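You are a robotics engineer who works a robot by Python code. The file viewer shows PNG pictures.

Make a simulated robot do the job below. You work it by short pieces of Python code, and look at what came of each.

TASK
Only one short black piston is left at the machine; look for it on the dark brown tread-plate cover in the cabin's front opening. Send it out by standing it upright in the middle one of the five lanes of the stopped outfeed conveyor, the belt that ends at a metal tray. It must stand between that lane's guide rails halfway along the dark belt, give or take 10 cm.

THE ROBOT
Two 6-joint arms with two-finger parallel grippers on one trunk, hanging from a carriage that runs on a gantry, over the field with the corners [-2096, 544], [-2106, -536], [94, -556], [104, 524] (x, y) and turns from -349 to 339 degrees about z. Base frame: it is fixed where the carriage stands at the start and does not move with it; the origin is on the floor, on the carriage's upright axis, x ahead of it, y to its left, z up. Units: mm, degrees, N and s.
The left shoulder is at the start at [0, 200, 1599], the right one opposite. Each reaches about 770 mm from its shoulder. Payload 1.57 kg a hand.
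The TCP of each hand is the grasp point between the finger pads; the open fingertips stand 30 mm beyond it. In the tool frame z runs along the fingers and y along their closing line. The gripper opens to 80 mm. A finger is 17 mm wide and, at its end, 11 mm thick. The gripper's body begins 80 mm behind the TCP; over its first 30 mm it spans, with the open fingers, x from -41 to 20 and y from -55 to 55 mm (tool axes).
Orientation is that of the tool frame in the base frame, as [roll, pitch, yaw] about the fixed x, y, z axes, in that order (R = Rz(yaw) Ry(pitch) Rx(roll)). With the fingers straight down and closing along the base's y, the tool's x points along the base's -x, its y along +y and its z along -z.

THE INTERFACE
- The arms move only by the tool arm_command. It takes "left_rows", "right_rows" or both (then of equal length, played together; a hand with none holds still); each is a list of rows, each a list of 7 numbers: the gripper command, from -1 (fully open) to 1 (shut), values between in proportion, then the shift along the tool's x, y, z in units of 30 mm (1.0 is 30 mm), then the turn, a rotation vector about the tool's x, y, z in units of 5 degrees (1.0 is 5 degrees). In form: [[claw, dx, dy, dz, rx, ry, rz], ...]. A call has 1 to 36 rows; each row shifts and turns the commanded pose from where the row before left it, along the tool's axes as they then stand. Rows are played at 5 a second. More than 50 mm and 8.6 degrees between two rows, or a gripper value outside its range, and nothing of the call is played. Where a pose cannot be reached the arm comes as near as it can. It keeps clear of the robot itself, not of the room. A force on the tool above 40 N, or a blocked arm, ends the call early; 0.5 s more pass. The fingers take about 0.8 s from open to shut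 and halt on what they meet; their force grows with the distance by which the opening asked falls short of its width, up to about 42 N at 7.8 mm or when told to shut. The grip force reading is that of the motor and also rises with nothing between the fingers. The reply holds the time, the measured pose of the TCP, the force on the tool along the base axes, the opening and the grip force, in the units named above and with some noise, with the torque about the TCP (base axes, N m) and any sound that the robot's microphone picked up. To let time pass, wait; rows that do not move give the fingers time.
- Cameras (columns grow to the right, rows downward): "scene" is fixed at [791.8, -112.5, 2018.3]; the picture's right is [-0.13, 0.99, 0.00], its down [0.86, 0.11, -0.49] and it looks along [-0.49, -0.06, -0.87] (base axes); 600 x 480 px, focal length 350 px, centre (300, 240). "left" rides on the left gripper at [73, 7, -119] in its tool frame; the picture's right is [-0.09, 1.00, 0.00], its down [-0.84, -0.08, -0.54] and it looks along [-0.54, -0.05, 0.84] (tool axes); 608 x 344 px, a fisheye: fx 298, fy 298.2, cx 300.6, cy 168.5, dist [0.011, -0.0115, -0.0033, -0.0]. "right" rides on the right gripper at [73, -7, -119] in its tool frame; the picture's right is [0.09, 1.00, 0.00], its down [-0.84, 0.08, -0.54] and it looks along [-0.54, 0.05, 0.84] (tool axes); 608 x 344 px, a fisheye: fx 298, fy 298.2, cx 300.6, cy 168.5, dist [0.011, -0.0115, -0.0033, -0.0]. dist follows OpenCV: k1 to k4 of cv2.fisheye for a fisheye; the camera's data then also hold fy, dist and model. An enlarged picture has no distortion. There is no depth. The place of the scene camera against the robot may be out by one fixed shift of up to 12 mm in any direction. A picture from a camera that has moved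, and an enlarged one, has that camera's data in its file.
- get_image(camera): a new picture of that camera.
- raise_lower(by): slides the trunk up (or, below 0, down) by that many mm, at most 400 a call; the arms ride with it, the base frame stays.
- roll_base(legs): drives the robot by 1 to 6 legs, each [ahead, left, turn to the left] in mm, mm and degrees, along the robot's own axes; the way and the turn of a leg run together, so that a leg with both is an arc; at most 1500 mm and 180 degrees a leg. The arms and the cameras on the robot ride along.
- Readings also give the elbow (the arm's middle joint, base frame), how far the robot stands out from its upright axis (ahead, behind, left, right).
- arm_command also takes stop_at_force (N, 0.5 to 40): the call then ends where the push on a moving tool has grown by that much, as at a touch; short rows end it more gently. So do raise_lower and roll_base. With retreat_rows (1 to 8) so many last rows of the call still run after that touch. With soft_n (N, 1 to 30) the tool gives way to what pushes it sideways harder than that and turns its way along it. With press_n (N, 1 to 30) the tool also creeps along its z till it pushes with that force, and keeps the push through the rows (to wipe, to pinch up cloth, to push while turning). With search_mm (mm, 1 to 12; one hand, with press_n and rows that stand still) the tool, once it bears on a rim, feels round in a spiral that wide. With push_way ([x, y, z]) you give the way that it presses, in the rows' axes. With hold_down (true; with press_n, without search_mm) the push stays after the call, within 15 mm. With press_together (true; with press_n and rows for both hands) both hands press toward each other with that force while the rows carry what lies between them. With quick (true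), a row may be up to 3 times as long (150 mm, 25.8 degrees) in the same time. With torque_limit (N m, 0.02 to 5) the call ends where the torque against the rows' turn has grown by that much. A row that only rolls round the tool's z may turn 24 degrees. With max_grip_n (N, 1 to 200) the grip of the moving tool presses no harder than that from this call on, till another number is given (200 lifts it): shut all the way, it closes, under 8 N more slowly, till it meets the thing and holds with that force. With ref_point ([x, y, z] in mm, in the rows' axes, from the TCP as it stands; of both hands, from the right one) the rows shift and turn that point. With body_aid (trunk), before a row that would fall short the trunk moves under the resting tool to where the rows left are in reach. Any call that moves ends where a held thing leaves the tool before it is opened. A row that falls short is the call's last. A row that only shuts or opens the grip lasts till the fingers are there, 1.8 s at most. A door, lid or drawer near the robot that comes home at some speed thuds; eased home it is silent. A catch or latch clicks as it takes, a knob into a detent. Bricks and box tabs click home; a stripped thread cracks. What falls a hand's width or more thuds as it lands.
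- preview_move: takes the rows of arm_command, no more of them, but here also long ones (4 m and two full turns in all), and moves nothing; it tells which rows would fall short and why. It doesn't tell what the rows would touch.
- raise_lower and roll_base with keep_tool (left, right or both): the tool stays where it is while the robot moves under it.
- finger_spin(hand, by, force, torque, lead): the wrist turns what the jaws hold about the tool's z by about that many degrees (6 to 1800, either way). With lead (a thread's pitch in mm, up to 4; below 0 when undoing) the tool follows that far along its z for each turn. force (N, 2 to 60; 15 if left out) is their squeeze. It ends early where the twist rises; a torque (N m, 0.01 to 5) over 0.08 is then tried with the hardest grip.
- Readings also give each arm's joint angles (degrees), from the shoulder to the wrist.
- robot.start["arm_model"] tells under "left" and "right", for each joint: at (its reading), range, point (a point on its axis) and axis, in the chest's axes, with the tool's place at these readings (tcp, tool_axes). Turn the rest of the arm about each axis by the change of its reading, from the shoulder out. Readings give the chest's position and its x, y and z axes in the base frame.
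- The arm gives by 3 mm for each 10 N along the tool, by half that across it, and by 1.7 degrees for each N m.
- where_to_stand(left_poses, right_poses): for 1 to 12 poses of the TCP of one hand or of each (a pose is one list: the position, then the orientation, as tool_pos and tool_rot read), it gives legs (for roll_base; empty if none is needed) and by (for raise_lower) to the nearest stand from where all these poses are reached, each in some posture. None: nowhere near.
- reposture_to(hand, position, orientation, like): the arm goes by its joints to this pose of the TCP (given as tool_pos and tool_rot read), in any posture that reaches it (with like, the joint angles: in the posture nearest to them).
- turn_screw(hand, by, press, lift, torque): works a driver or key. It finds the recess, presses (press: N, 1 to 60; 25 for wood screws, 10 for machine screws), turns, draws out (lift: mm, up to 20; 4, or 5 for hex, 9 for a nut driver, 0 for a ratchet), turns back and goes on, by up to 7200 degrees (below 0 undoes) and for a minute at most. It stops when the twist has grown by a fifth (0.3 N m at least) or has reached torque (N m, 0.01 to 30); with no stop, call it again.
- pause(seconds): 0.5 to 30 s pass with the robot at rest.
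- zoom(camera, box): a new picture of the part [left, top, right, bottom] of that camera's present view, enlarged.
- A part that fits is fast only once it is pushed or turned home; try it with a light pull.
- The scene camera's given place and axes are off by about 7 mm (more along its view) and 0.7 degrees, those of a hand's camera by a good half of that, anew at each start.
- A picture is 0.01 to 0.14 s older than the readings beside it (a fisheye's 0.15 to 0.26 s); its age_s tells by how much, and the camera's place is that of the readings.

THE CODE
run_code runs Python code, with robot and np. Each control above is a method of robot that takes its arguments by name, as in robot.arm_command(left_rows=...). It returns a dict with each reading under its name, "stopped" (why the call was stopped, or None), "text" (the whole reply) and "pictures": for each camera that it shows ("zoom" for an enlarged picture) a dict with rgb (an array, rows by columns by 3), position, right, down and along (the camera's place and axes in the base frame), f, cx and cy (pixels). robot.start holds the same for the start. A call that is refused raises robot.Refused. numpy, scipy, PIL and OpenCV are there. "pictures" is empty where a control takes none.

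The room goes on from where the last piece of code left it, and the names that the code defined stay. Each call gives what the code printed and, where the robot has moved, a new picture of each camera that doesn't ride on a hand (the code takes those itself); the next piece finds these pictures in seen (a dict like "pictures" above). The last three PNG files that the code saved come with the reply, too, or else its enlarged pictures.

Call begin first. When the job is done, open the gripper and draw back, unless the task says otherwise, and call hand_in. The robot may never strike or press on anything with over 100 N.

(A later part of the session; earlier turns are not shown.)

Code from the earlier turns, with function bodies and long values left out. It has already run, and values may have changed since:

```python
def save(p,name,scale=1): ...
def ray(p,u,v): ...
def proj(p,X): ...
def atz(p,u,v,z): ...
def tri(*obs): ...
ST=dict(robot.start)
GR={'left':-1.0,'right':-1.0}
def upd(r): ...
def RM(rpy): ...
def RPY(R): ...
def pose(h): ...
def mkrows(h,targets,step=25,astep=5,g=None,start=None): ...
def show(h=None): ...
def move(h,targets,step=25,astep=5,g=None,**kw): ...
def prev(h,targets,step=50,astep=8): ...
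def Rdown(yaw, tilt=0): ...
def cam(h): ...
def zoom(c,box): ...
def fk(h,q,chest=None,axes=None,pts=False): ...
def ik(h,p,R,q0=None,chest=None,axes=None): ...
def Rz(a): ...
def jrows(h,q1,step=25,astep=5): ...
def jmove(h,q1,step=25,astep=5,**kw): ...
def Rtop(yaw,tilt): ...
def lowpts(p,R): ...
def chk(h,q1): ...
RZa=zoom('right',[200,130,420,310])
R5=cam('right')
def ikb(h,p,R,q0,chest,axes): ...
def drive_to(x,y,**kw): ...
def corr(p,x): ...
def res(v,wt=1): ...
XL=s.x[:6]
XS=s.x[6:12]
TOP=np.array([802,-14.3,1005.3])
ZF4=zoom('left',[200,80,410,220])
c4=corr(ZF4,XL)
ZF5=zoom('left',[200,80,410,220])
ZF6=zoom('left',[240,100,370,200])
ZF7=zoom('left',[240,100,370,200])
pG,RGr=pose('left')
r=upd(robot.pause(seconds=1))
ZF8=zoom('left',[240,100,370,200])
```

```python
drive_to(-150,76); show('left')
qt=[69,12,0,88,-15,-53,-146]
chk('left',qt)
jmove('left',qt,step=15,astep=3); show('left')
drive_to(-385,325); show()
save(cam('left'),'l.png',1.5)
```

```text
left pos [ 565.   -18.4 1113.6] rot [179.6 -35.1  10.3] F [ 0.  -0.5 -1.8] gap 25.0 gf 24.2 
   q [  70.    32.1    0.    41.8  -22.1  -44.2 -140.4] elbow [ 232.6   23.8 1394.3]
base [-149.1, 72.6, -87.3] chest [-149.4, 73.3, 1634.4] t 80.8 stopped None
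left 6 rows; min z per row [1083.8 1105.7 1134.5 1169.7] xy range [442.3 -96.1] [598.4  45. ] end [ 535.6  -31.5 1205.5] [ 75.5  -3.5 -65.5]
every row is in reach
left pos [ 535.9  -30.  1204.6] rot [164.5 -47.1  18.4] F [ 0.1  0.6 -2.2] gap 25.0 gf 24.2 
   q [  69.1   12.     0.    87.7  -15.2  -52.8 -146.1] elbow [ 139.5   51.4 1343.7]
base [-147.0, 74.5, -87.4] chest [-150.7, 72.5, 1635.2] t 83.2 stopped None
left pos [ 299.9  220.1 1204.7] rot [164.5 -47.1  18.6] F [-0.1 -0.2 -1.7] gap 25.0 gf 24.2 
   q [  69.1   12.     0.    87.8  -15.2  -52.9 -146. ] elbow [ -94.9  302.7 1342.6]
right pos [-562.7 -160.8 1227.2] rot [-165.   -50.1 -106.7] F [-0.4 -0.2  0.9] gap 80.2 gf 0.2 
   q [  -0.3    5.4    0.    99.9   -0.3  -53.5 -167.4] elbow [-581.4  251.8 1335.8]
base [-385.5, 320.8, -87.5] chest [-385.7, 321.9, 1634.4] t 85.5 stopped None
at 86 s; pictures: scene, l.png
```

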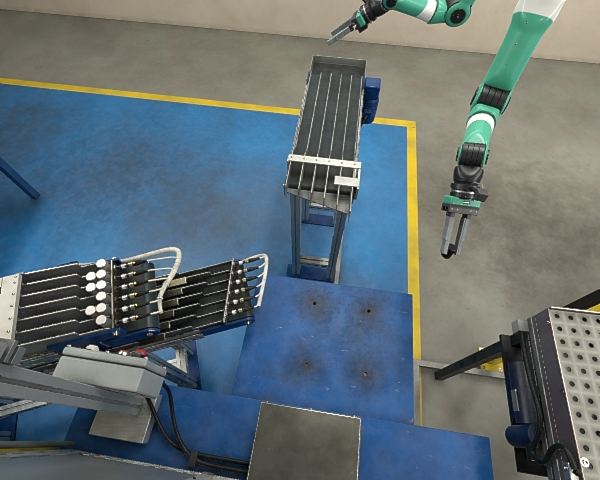

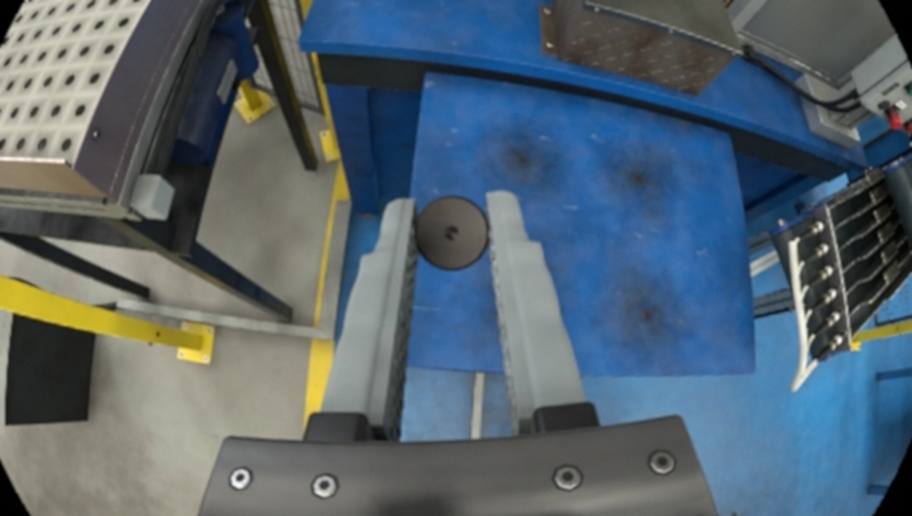

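```python
RP=Rz(-100.5)@RGr; print(RPY(RP))
topT=RGr.T@(np.array([801.3,-13.5,1005.3])-pG); print('piston top in tool',topT)
CH=lambda:(ST['chest position'],np.array(ST['chest axes']).T)
for z in (1120,1100,1080,1060,1047):
    print(z,ikb('left',np.array([-318,-135.6,z]),RP,[-24,40,0,20,-15,-40,-150],*CH()))
qs=[-24,12,0,88,-15,-53,-146]
chk('left',qs); jmove('left',qs); show('left')
L8=cam('left'); save(L8,'l.png',2)
```

```text
[179.9 -35.  -90. ]
piston top in tool [6.5 0.6 7. ]
1120 (array([ -23.9,   19.2,    0. ,   65.5,  -15.1,  -52.5, -153. ]), 0.0)
1100 (array([ -23.9,   20.7,    0. ,   58.1,  -16.4,  -46.8, -150.9]), 0.0)
1080 (array([ -23.9,   23. ,    0. ,   49.1,  -18.5,  -40.4, -148. ]), 0.0)
1060 (array([ -23.9,   27. ,    0. ,   36.4,  -22.7,  -32.3, -142.8]), 0.0)
1047 (array([ -23.9,   34.2,    0. ,   17.8,  -33.2,  -22.1, -131.1]), 0.0)
left 34 rows; min z per row [1169.  1169.  1169.1 1169.1 1169.2 1169.2 1169.3 1169.3 1169.4 1169.4 1169.5 1169.5 1169.6 1169.6 1169.6 1169.7 1169.7 1169.8] xy range [-380.6 -213.5] [334.4 296.3] end [-323.7 -148.3 1205.5] [ -7.2 -75.2 -65.5]
every row is in reach
left pos [-324.1 -148.3 1205.1] rot [164.1 -47.2 -74.3] F [ 0.4 -0.3 -2.1] gap 25.0 gf 24.2 
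   q [ -24.1   11.9    0.    87.8  -15.1  -52.7 -145.9] elbow [-220.4  243.8 1342.9]
base [-385.9, 321.1, -87.5] chest [-386.1, 322.3, 1634.4] t 92.9 stopped None
at 93 s; pictures: scene, l.png
```

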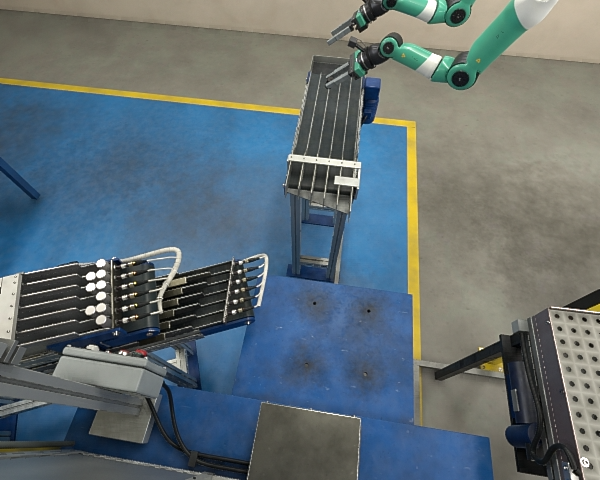

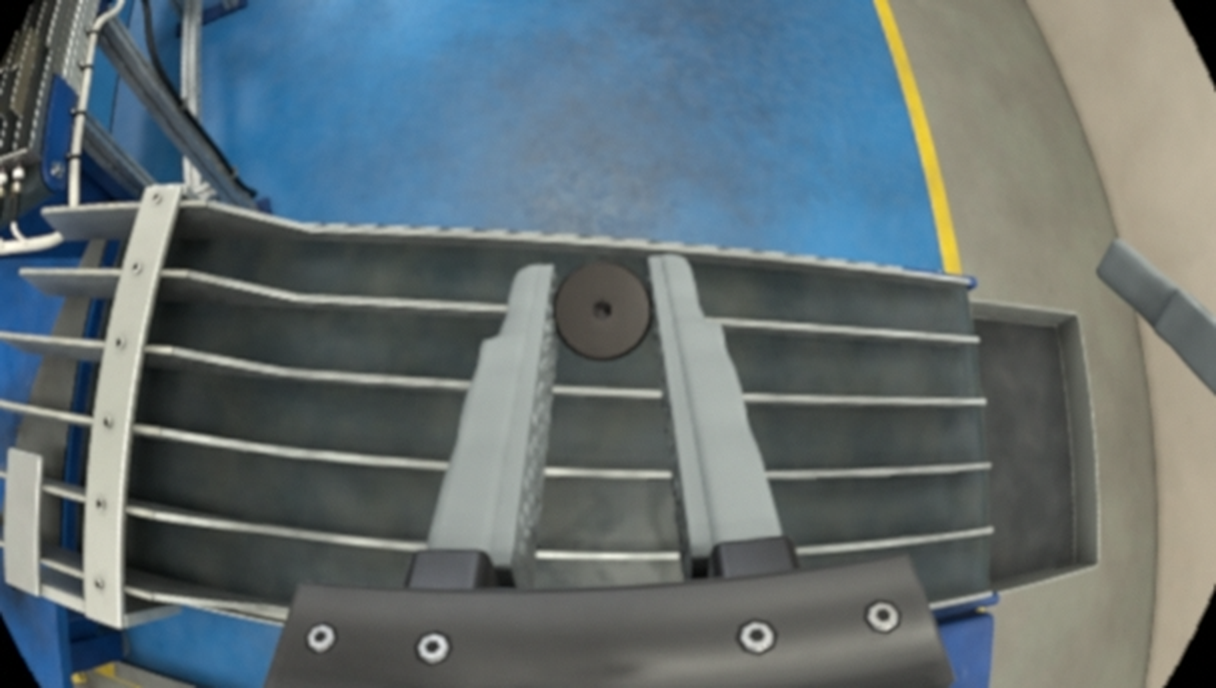

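```python
qh2,e=ikb('left',np.array([-318,-135.6,1120]),RP,[-24,40,0,20,-15,-40,-150],*CH())
chk('left',qh2); jmove('left',qh2,step=12,astep=3); show('left')
L9=cam('left'); save(L9,'l.png',2)
ZL1=zoom('left',[190,70,420,250]); save(ZL1,'a.png',1.5)
ZS1=zoom('scene',[290,70,370,134]); save(ZS1,'b.png',1.5)
```

```text
left 4 rows; min z per row [1168.4 1127.1 1090.2] xy range [-387.8 -179.1] [-244.3  -56.1] end [-318.  -135.6 1120. ] [ -0.2 -57.4 -81.9]
every row is in reach
left pos [-316.3 -135.8 1120.9] rot [179.8 -35.1 -89.9] F [ 0.   0.5 -1.6] gap 25.0 gf 24.2 
   q [ -23.6   19.     0.    65.9  -14.8  -52.5 -153.4] elbow [-233.1  210.2 1358.6]
base [-385.9, 321.1, -87.5] chest [-386.1, 322.3, 1634.4] t 95.0 stopped None
at 95 s; pictures: scene, l.png, a.png, b.png
```

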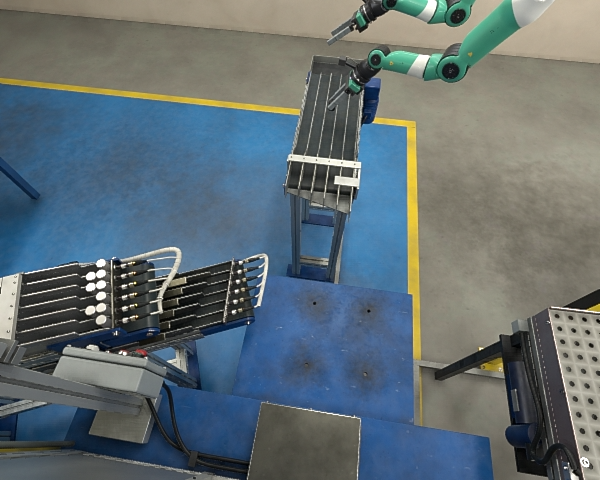

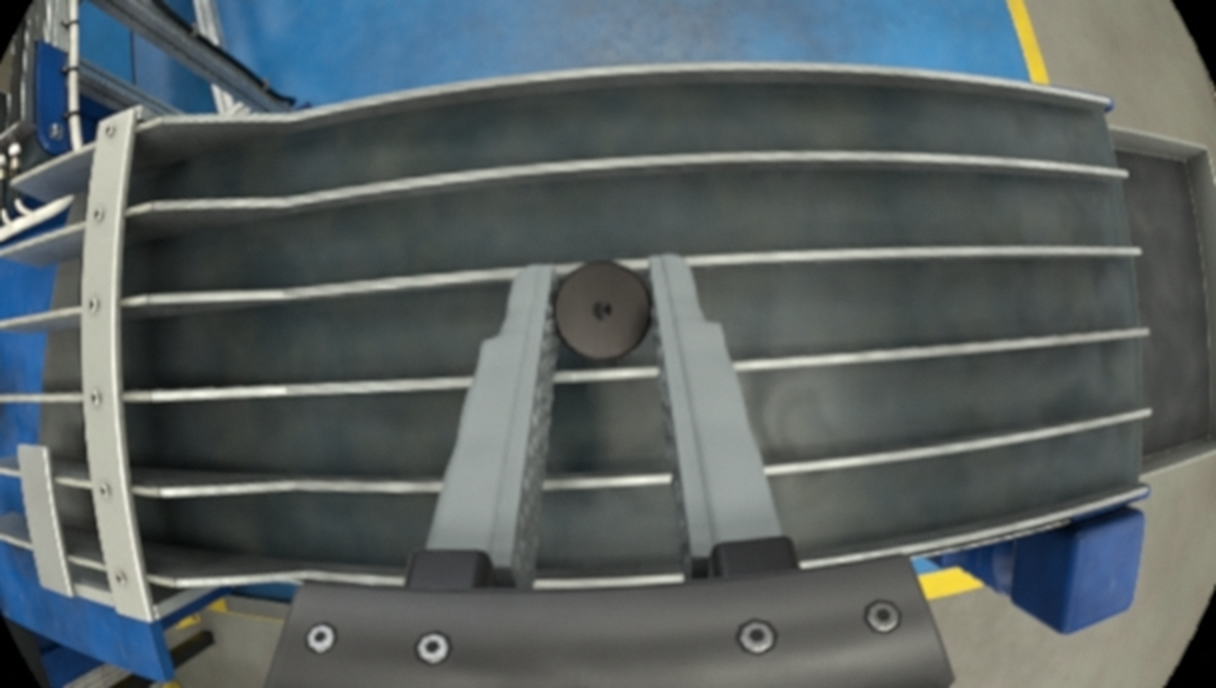

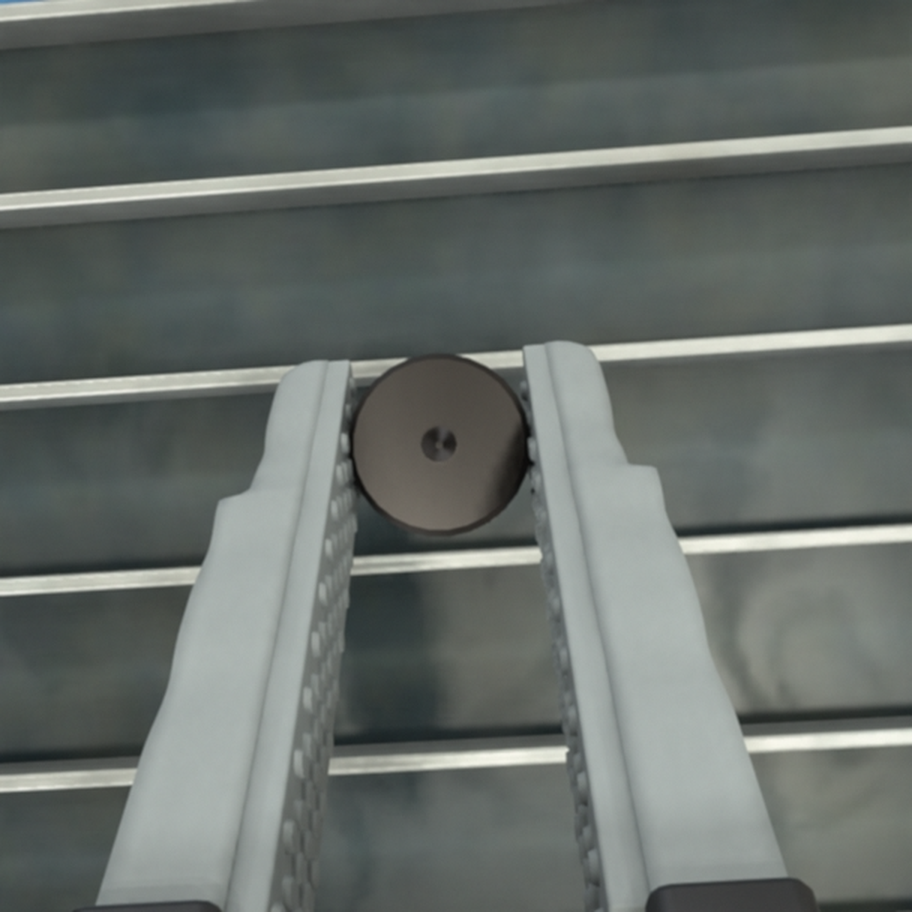

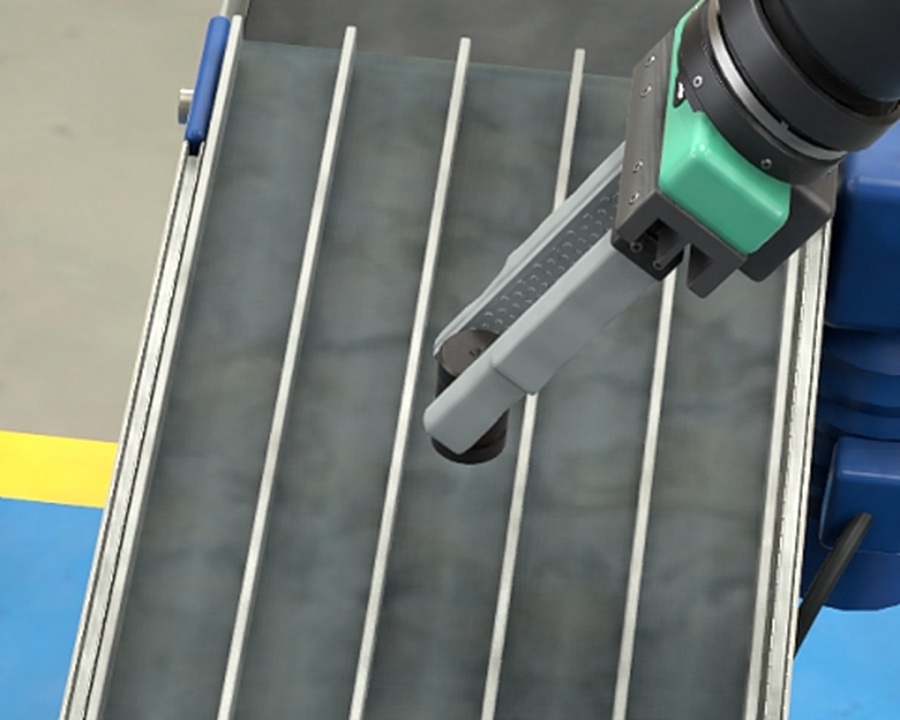

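```python
c=corr(ZL1,XL); c8=corr(L8,XL); c9=corr(L9,XL)
p,R=pose('left'); tp=p+R@topT; print('piston top (model)',tp,'seen',atz(c,439/1.5,443/1.5,tp[2]))
for a,b in [((979,340),(1128,174)),((986,402),(1141,251)),((991,466),(1149,331)),((993,530),(1151,412))]:
    print('rail end',tri((c8,a[0]/2,a[1]/2),(c9,b[0]/2,b[1]/2)))
for a,b in [((136,267),(98,214)),((121,343),(94,304)),((108,423),(96,398))]:
    print('screw',tri((c8,a[0]/2,a[1]/2),(c9,b[0]/2,b[1]/2)))
for z in (1015,1020,1025):
    print(z,[atz(c,u/1.5,v/1.5,z)[:2] for u,v in [(440,172),(440,364),(440,562),(440,760)]], 'ends r3',atz(c,10/1.5,394/1.5,z)[:2],atz(c,900/1.5,333/1.5,z)[:2])
print('belt ends',atz(corr(RZa,np.zeros(6)),335/1.5,379/1.5,990),atz(R5,527/2,420/2,990))
```

```text
piston top (model) [-316.9 -145.1 1118.9] seen [-314.  -146.  1118.9]
rail end (array([-650.5, -221.4,  989.9]), [0.3, 0.3])
rail end (array([-647.9, -171.3,  991.5]), [0.3, 0.3])
rail end (array([-645.9, -121.5,  992.9]), [0.1, 0.1])
rail end (array([-640. ,  -72.6,  997.7]), [0.5, 0.5])
screw (array([ -72.6, -220.1, 1067.2]), [0.8, 0.8])
screw (array([ -74.3, -175.4, 1068.4]), [0.4, 0.4])
screw (array([ -72. , -131.2, 1067.3]), [0.2, 0.2])
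1015 [array([-315.2, -217.9]), array([-311.8, -172.8]), array([-308.3, -126.8]), array([-304.9,  -81.4])] ends r3 [-209.5 -174. ] [-417.3 -171.2]
1020 [array([-315.3, -216.2]), array([-311.9, -172. ]), array([-308.5, -127. ]), array([-305.2,  -82.5])] ends r3 [-211.7 -173.2] [-415.4 -170.5]
1025 [array([-315.4, -214.5]), array([-312.1, -171.2]), array([-308.7, -127.1]), array([-305.4,  -83.5])] ends r3 [-213.9 -172.5] [-413.4 -169.7]
belt ends [  16.8 -149.2  990. ] [-650.1 -136.7  990. ]
at 95 s; pictures: none, as the robot has not moved
```

```python
p,R=pose('left')
move('left',[(p+[-1.5,-2.8,0],RP)],step=5); show('left')
upd(robot.raise_lower(by=-52,stop_at_force=4)); show('left')
ZL2=zoom('left',[190,70,420,250]); save(ZL2,'a.png',1.5)
ZS2=zoom('scene',[305,90,355,130]); save(ZS2,'b.png',1.5)
```

```text
left pos [-317.8 -138.3 1120.9] rot [179.8 -35.1 -90. ] F [ 0.8 -0.4 -1.6] gap 25.0 gf 23.6 
   q [ -23.6   19.7    0.    64.8  -14.9  -52.1 -153.3] elbow [-235.2  206.1 1361.3]
base [-385.9, 321.1, -87.5] chest [-386.1, 322.2, 1634.4] t 95.8 stopped None
left pos [-317.9 -137.7 1069.6] rot [179.8 -35.1 -90. ] F [ 0.2 -0.7 -1.3] gap 25.0 gf 24.2 
   q [ -23.6   19.7    0.    64.7  -14.9  -52.  -153.3] elbow [-232.   206.5 1312.3]
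base [-385.9, 321.1, -87.5] chest [-387.3, 322.7, 1583.2] t 99.6 stopped None
at 100 s; pictures: scene, a.png, b.png
```

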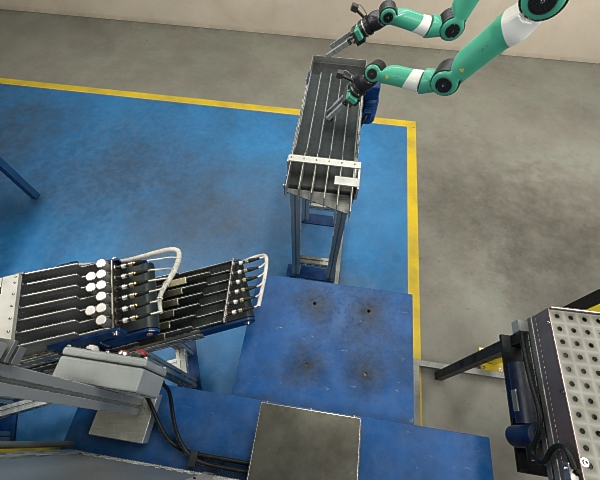

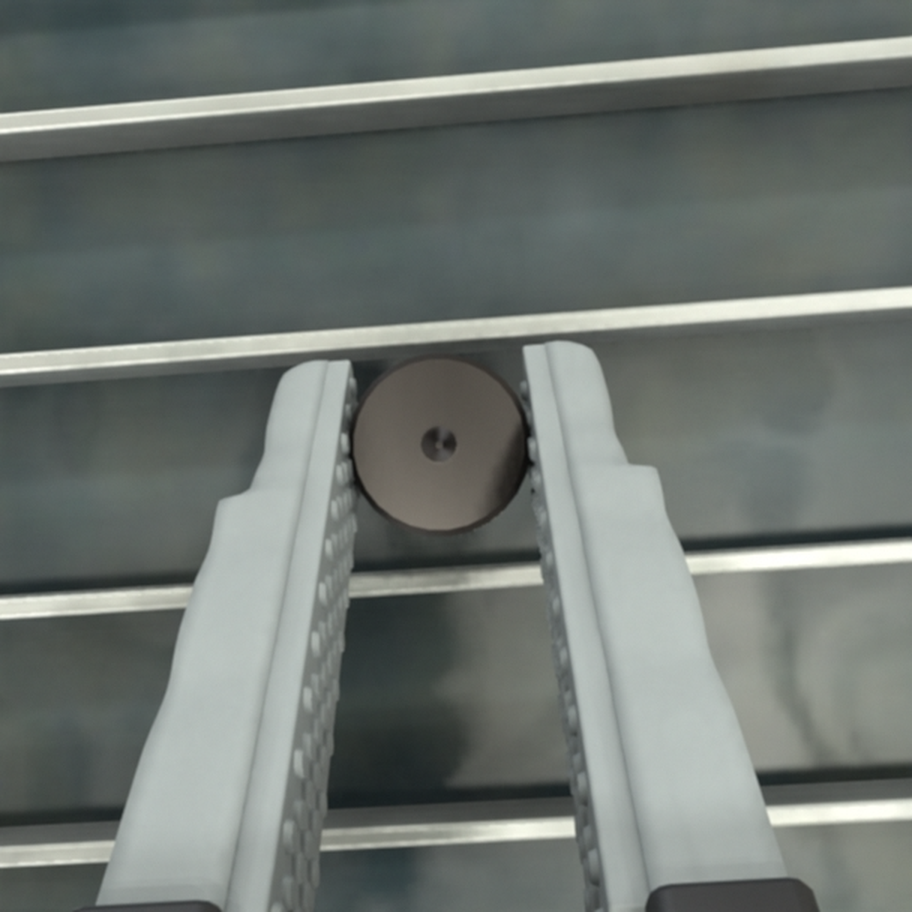

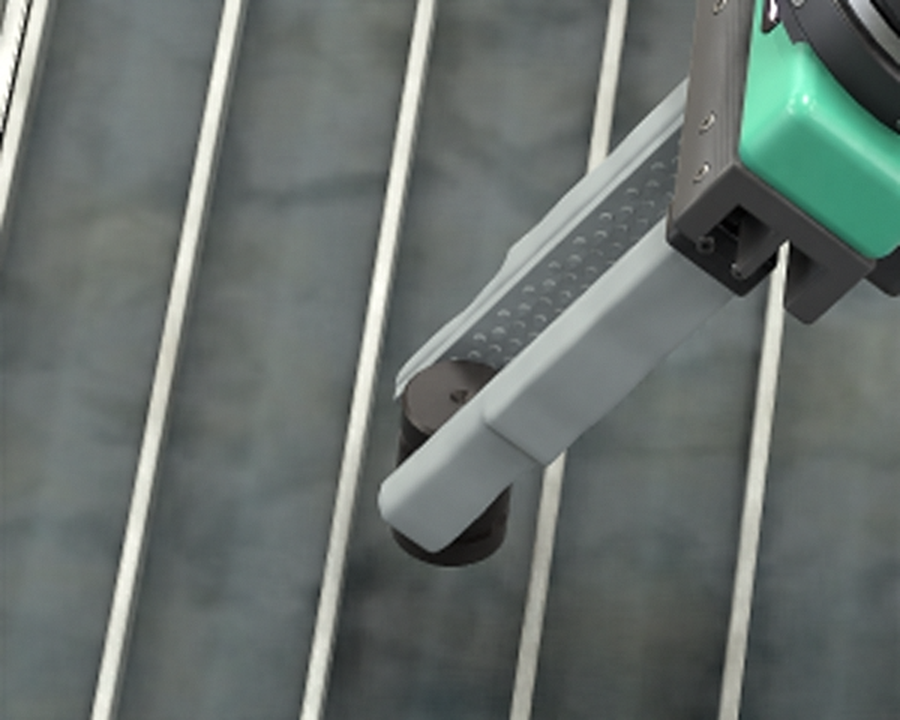

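```python
p,R=pose('left')
move('left',[(p+[0,1.2,-6],RP)],step=3); show('left')
r=upd(robot.pause(seconds=0.8)); print('mean',r['left_mean force'])
p,R=pose('left')
r=move('left',[([p[0],p[1],1032],RP)],step=1.0,stop_at_force=2.5); show('left')
r=upd(robot.pause(seconds=0.8)); print('mean',r['left_mean force'],r['left_torque'],r['left_tool_pos'])
ZL3=zoom('left',[190,70,420,250]); save(ZL3,'a.png',1.5)
ZS3=zoom('scene',[305,95,355,135]); save(ZS3,'b.png',1.5)
```

```text
left pos [-317.6 -138.  1063.3] rot [-179.8  -34.7  -90.1] F [ 0.2 -0.1 -1. ] gap 25.0 gf 24.2 
   q [ -23.7   20.2    0.    62.4  -15.4  -50.7 -152.7] elbow [-234.1  204.4 1310.5]
base [-385.9, 321.1, -87.5] chest [-387.3, 322.7, 1583.2] t 100.8 stopped None
mean [0.25, 0.23, -1.47]
STOPPED t: 106.7
left_tool_pos: [-317.7, -137.6, 1043.5]
left_tool_rot: [-180.0, -34.8, -90.1]
left_contact_force: [-0.2, 0.4, 0.8]
left_torque: [-0.05, 0.02, -0.03]
left_finger_gap: 25.0
left_grasp_force: 23.6
left_joint angles: [-23.8, 21.7, 0.0, 55.0, -16.9, -45.0, -150.3]
left_elbow: [-238.1, 196.9, 1313.5]
right_tool_pos: [-562.3, -161.2, 1175.9]
right_tool_rot: [-165.0, -50.1, -106.7]
right_contact_force: [-0.2, -0.9, 0.0]
right_torque: [0.0, 0.05, 0.02]
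right_finger_gap: 80.2
right_grasp_force: 0.2
right_joint angles: [-0.3, 5.4, 0.0, 99.6, -0.3, -53.3, -167.4]
right_elbow: [-581.4, 251.6, 1286.8]
left joints allow a turn about the tool's z of: [20.0, -320.0]
trunk travel left (down, up): [-583.0, 53.0]
robot x, y, heading: [-385.9, 321.1, -87.5]
stands out: [509.0, 94.0, 283.0, 263.0]
chest position: [-387.3, 322.6, 1583.2]
chest axes: [[0.0464, -0.9989, 0.0], [0.9989, 0.0464, 0.0], [0.0, 0.0, 1.0]]
stopped in row 23 (left hand): the force on the tool changed by as much as was asked; the commanded pose now lies on the row's line, as far along as the tool got
left pos [-317.7 -137.6 1043.5] rot [-180.   -34.8  -90.1] F [-0.2  0.4  0.8] gap 25.0 gf 23.6 
   q [ -23.8   21.7    0.    55.   -16.9  -45.  -150.3] elbow [-238.1  196.9 1313.5]
base [-385.9, 321.1, -87.5] chest [-387.3, 322.6, 1583.2] t 106.7 stopped stopped in row 23 (left hand): the force on the tool changed by as much as was asked; the commanded pose now lies on the row's line, as far along as the tool got
mean [0.03, 0.11, 0.13] [-0.02, 0.02, -0.01] [-317.7, -137.6, 1043.5]
at 107 s; pictures: scene, a.png, b.png
```

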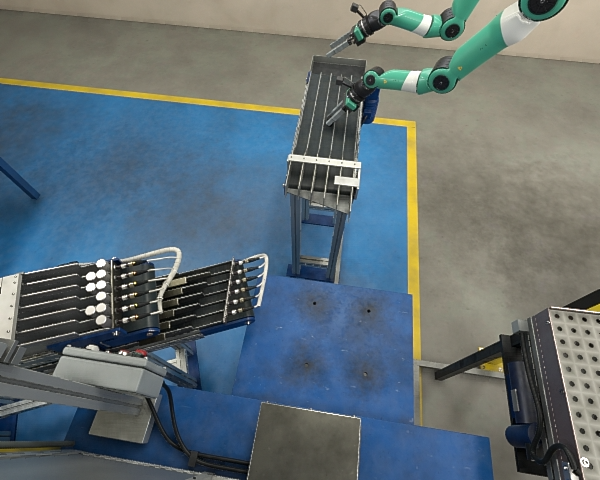

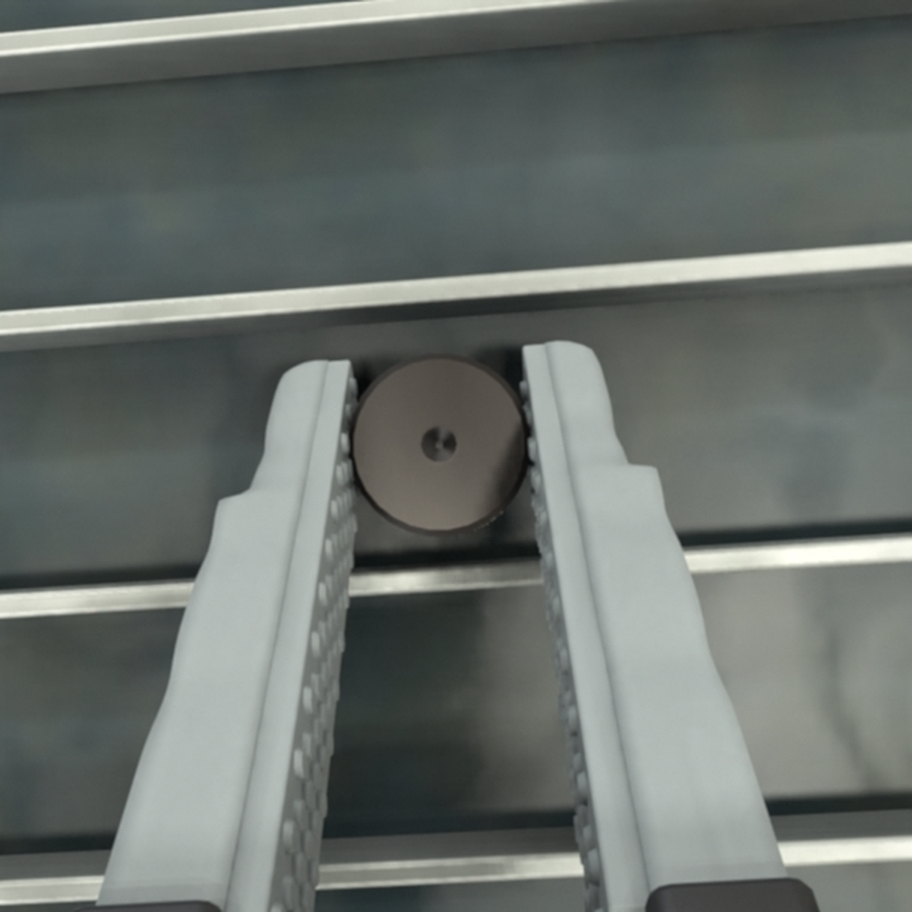

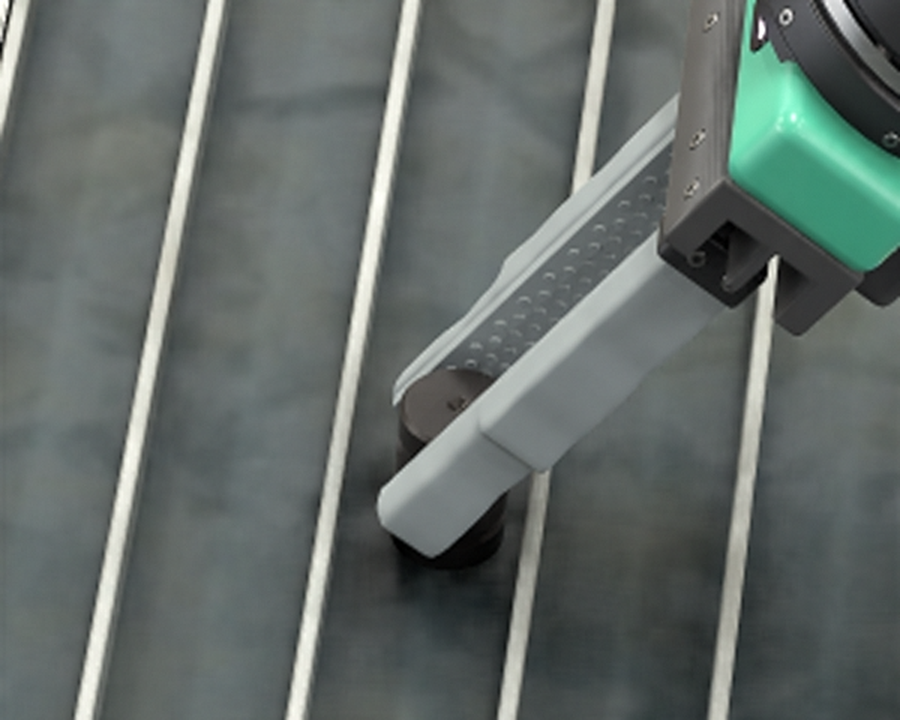

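```python
upd(robot.arm_command(left_rows=[[g,0,0,0,0,0,0] for g in (0.45,0.38,0.32,0.25,0.15,0,-0.2,-0.4,-0.4,-0.4)])); GR['left']=-0.4; show('left')
ZL4=zoom('left',[190,70,420,250]); save(ZL4,'a.png',1.5)
ZS4=zoom('scene',[305,95,355,135]); save(ZS4,'b.png',1.5)
```

```text
left pos [-317.8 -137.5 1043.5] rot [-180.   -34.8  -90.1] F [ 0.9  0.2 -0.5] gap 55.9 gf 0.1 
   q [ -23.8   21.7    0.    55.   -16.9  -45.  -150.3] elbow [-238.1  196.9 1313.5]
base [-385.9, 321.1, -87.5] chest [-387.3, 322.6, 1583.2] t 110.0 stopped None
at 110 s; pictures: scene, a.png, b.png
```

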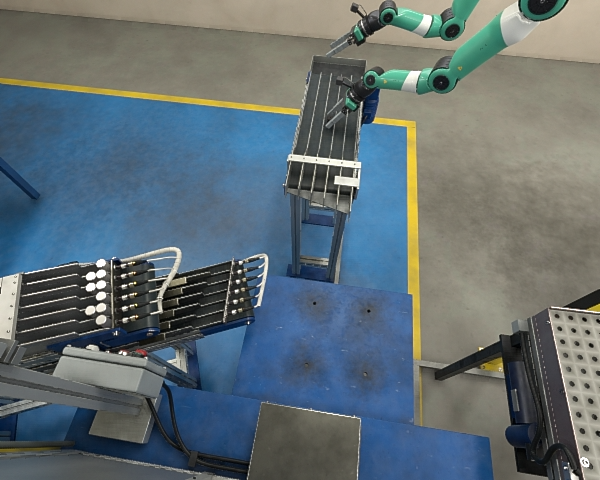

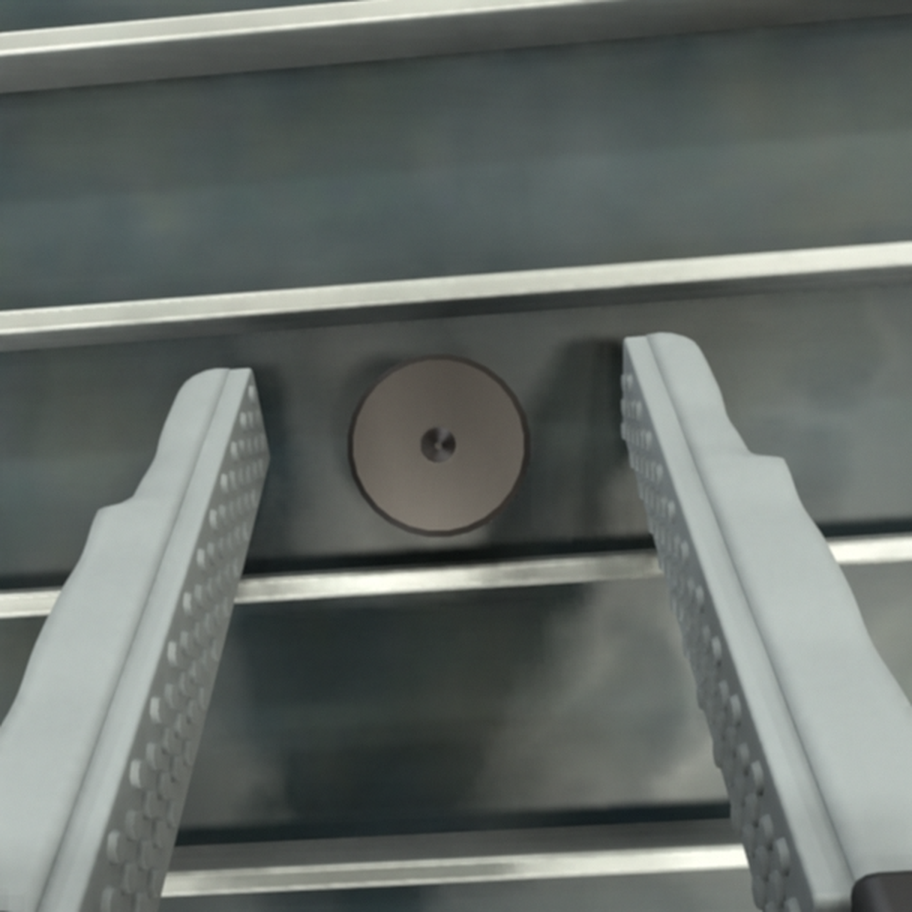

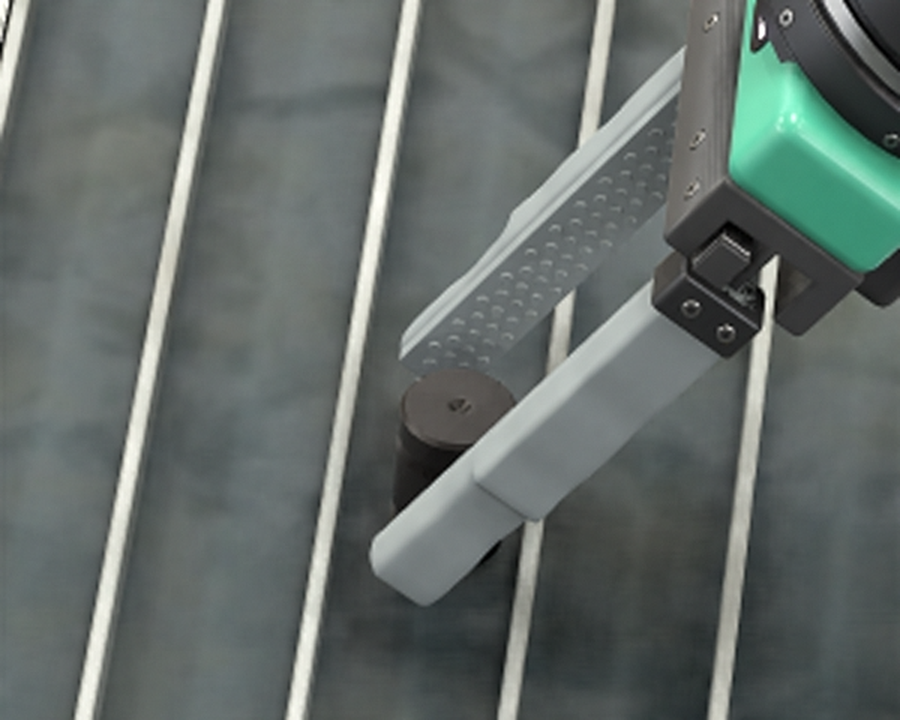

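```python
p,R=pose('left')
move('left',[(p+[0,0,20],RP)],step=4)
upd(robot.raise_lower(by=50)); show('left')
GR['left']=-1.0
jmove('left',[-24,8,0,95,-15,-53,-146],step=15,astep=3); show('left')
upd(robot.pause(seconds=3))
L10=cam('left'); save(L10,'l.png',2)
ZS5=zoom('scene',[265,50,405,220]); save(ZS5,'b.png',1.5)
ZS6=zoom('scene',[305,100,355,140]); save(ZS6,'a.png',1.5)
```

```text
left pos [-317.9 -137.6 1113.5] rot [-179.8  -35.3  -90.2] F [-0.6  0.4  0.1] gap 55.9 gf 0.0 
   q [ -23.9   19.7    0.    63.4  -15.8  -50.8 -152.4] elbow [-237.   207.9 1357. ]
base [-385.9, 321.1, -87.5] chest [-385.8, 321.8, 1632.8] t 112.7 stopped None
left pos [-318.  -135.1 1218.6] rot [161.3 -49.4 -72.2] F [ 0.  -0.1 -0.2] gap 79.8 gf 0.1 
   q [ -23.8    7.9    0.    95.2  -14.7  -53.1 -146.3] elbow [-213.6  261.  1335.8]
base [-385.9, 321.1, -87.5] chest [-385.8, 321.8, 1632.8] t 115.1 stopped None
at 118 s; pictures: scene, l.png, b.png, a.png
```

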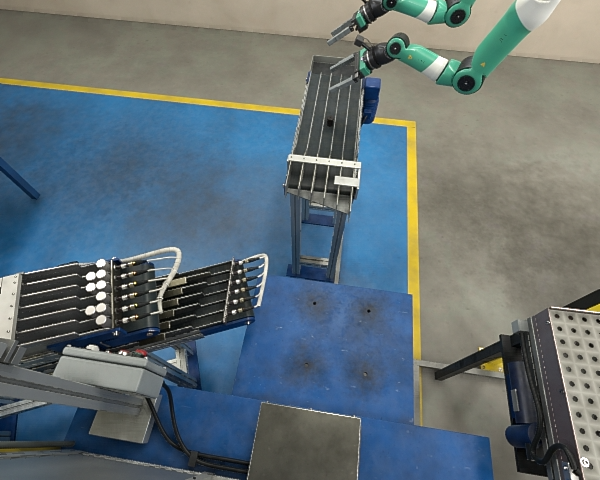

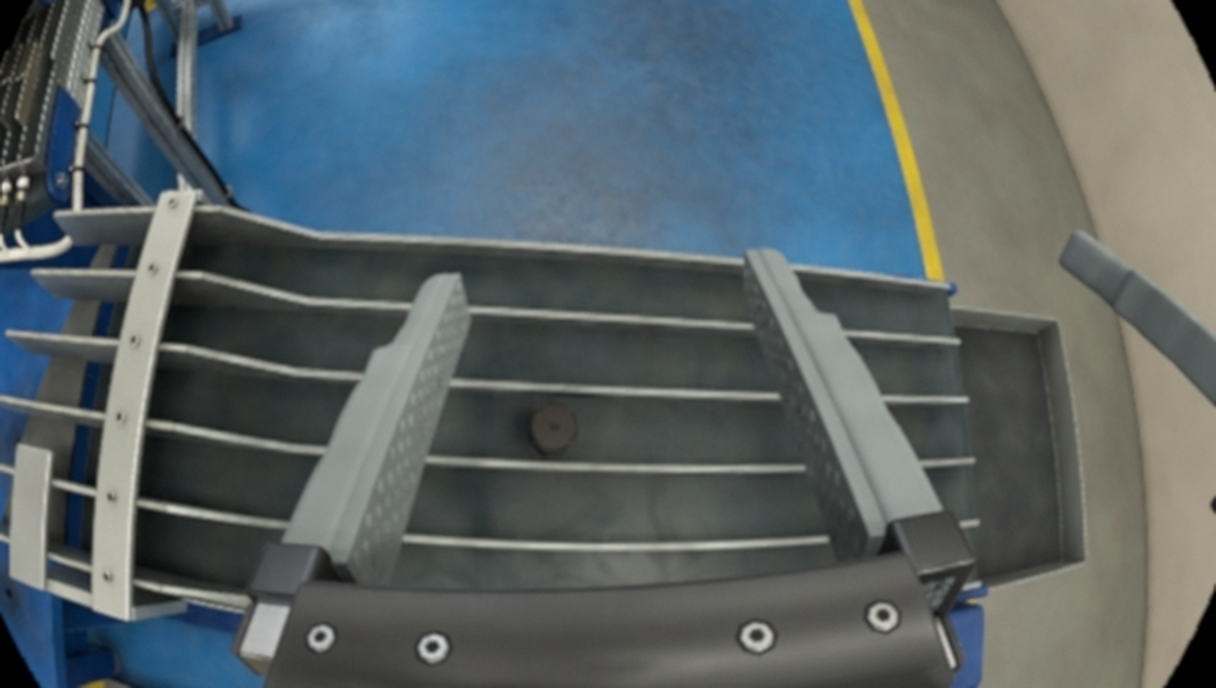

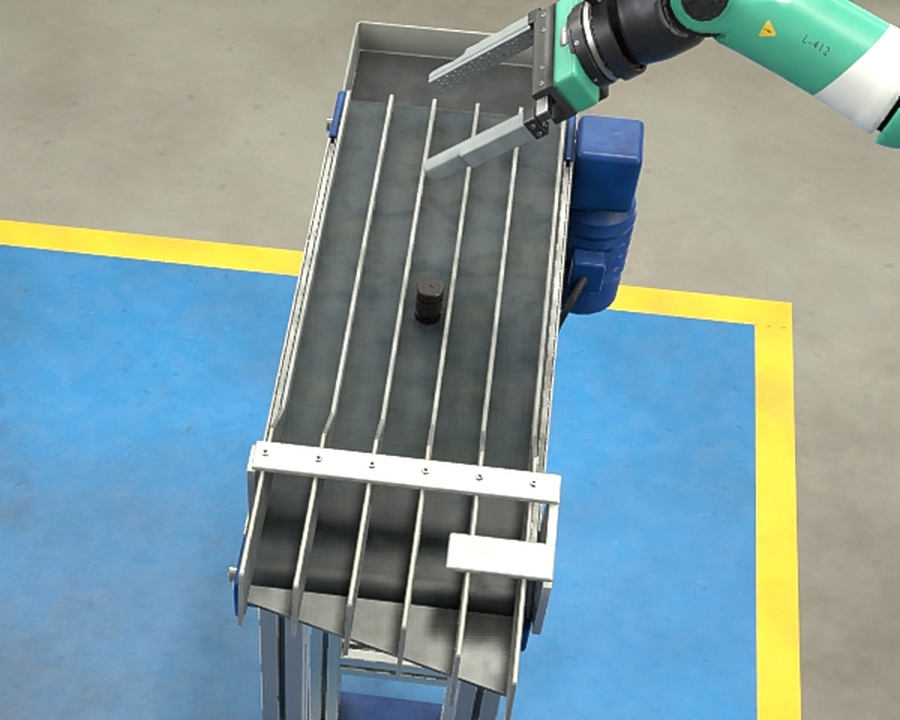

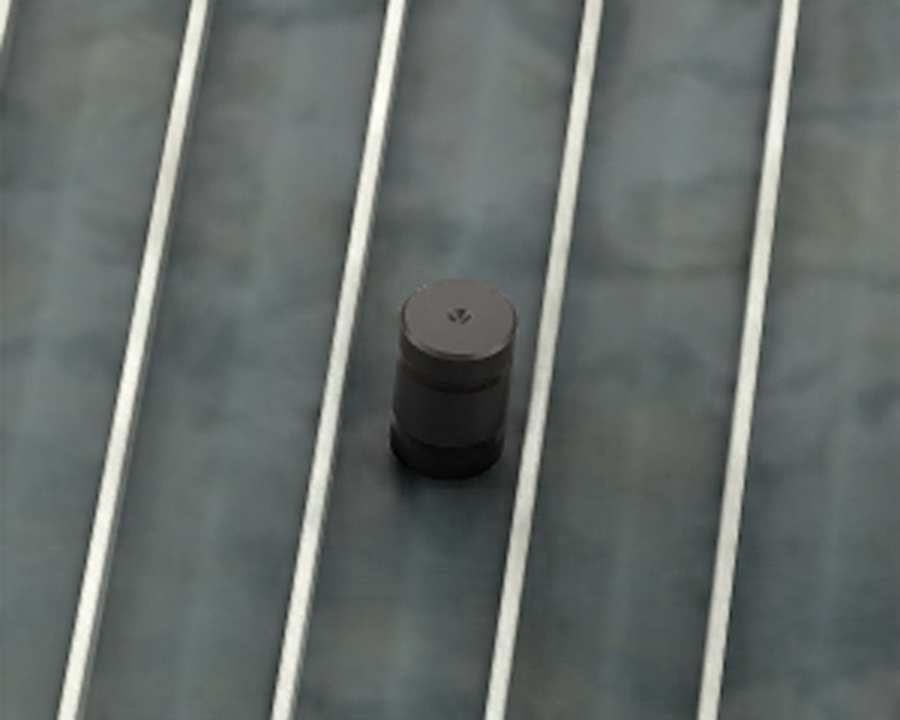

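```python
drive_to(-385,480); upd(robot.pause(seconds=3)); show()
ZS7=zoom('scene',[265,50,405,220]); save(ZS7,'b.png',1.5)
cs=corr(ZS5,XS)
base=atz(cs,428/1.5,315/1.5,1005); fr=atz(cs,382/1.5,601/1.5,995); re=atz(cs,455/1.5,111/1.5,1003)
print('scene: piston',base,'belt ends',fr,re,'half',(fr[0]+re[0])/2)
print('hand: piston',atz(corr(L10,XL),554/2,426/2,1041),'half',(16.8-650.1)/2)
```

```text
left pos [-316.7   21.5 1219.2] rot [161.4 -49.4 -72.1] F [ 0.1 -0.7  0. ] gap 79.8 gf 0.0 
   q [ -23.8    7.8    0.    95.2  -14.7  -53.  -146.2] elbow [-213.3  419.1 1338.2]
right pos [-560.1   -4.1 1224.5] rot [-165.   -50.1 -106.6] F [-1.  -0.7  0.4] gap 80.2 gf 0.0 
   q [  -0.3    5.3    0.    99.9   -0.3  -53.5 -167.4] elbow [-579.1  404.4 1330.7]
base [-388.0, 477.6, -87.2] chest [-384.0, 479.9, 1633.0] t 122.7 stopped None
scene: piston [-308.8 -138.6 1005. ] belt ends [  25.3 -146.8  995. ] [-616.1 -137.7 1003. ] half -295.3937473445072
hand: piston [-315.2 -147.1 1041. ] half -316.65000000000003
at 123 s; pictures: scene, b.png
```

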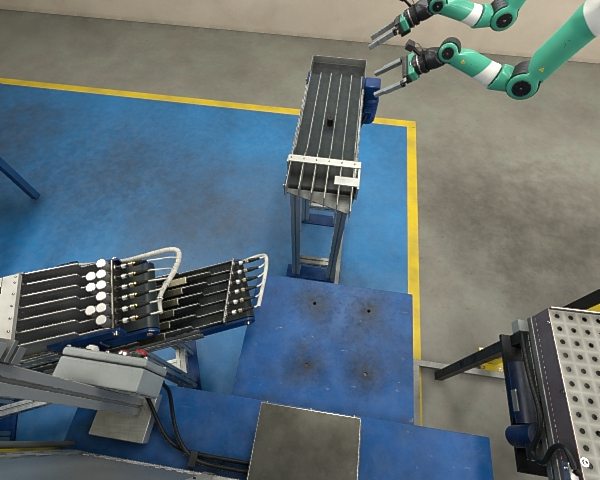

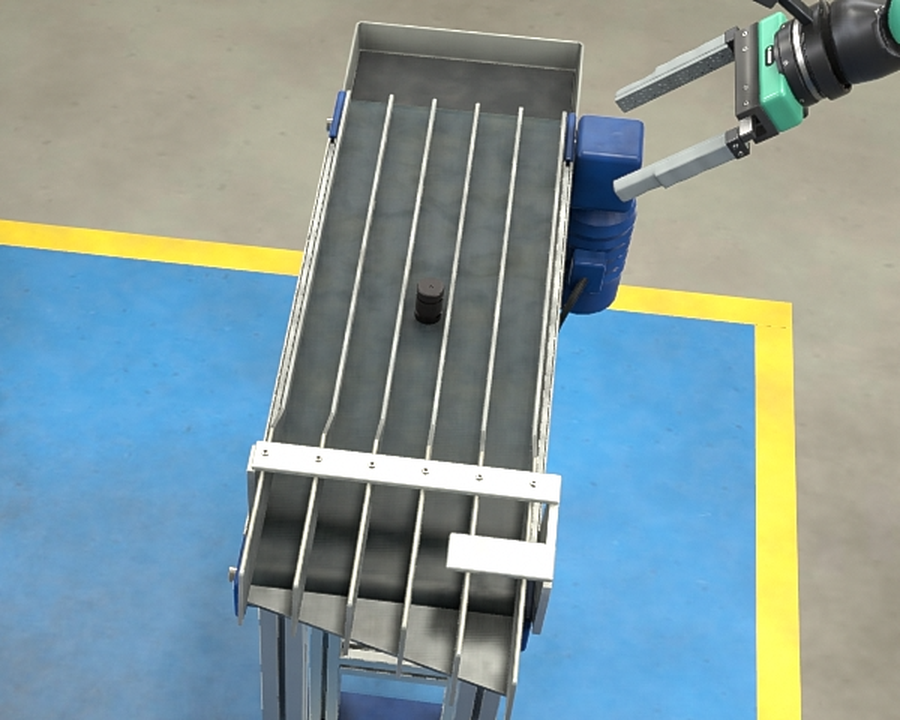

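Request:
hand_in()

```text
Handed in.
```

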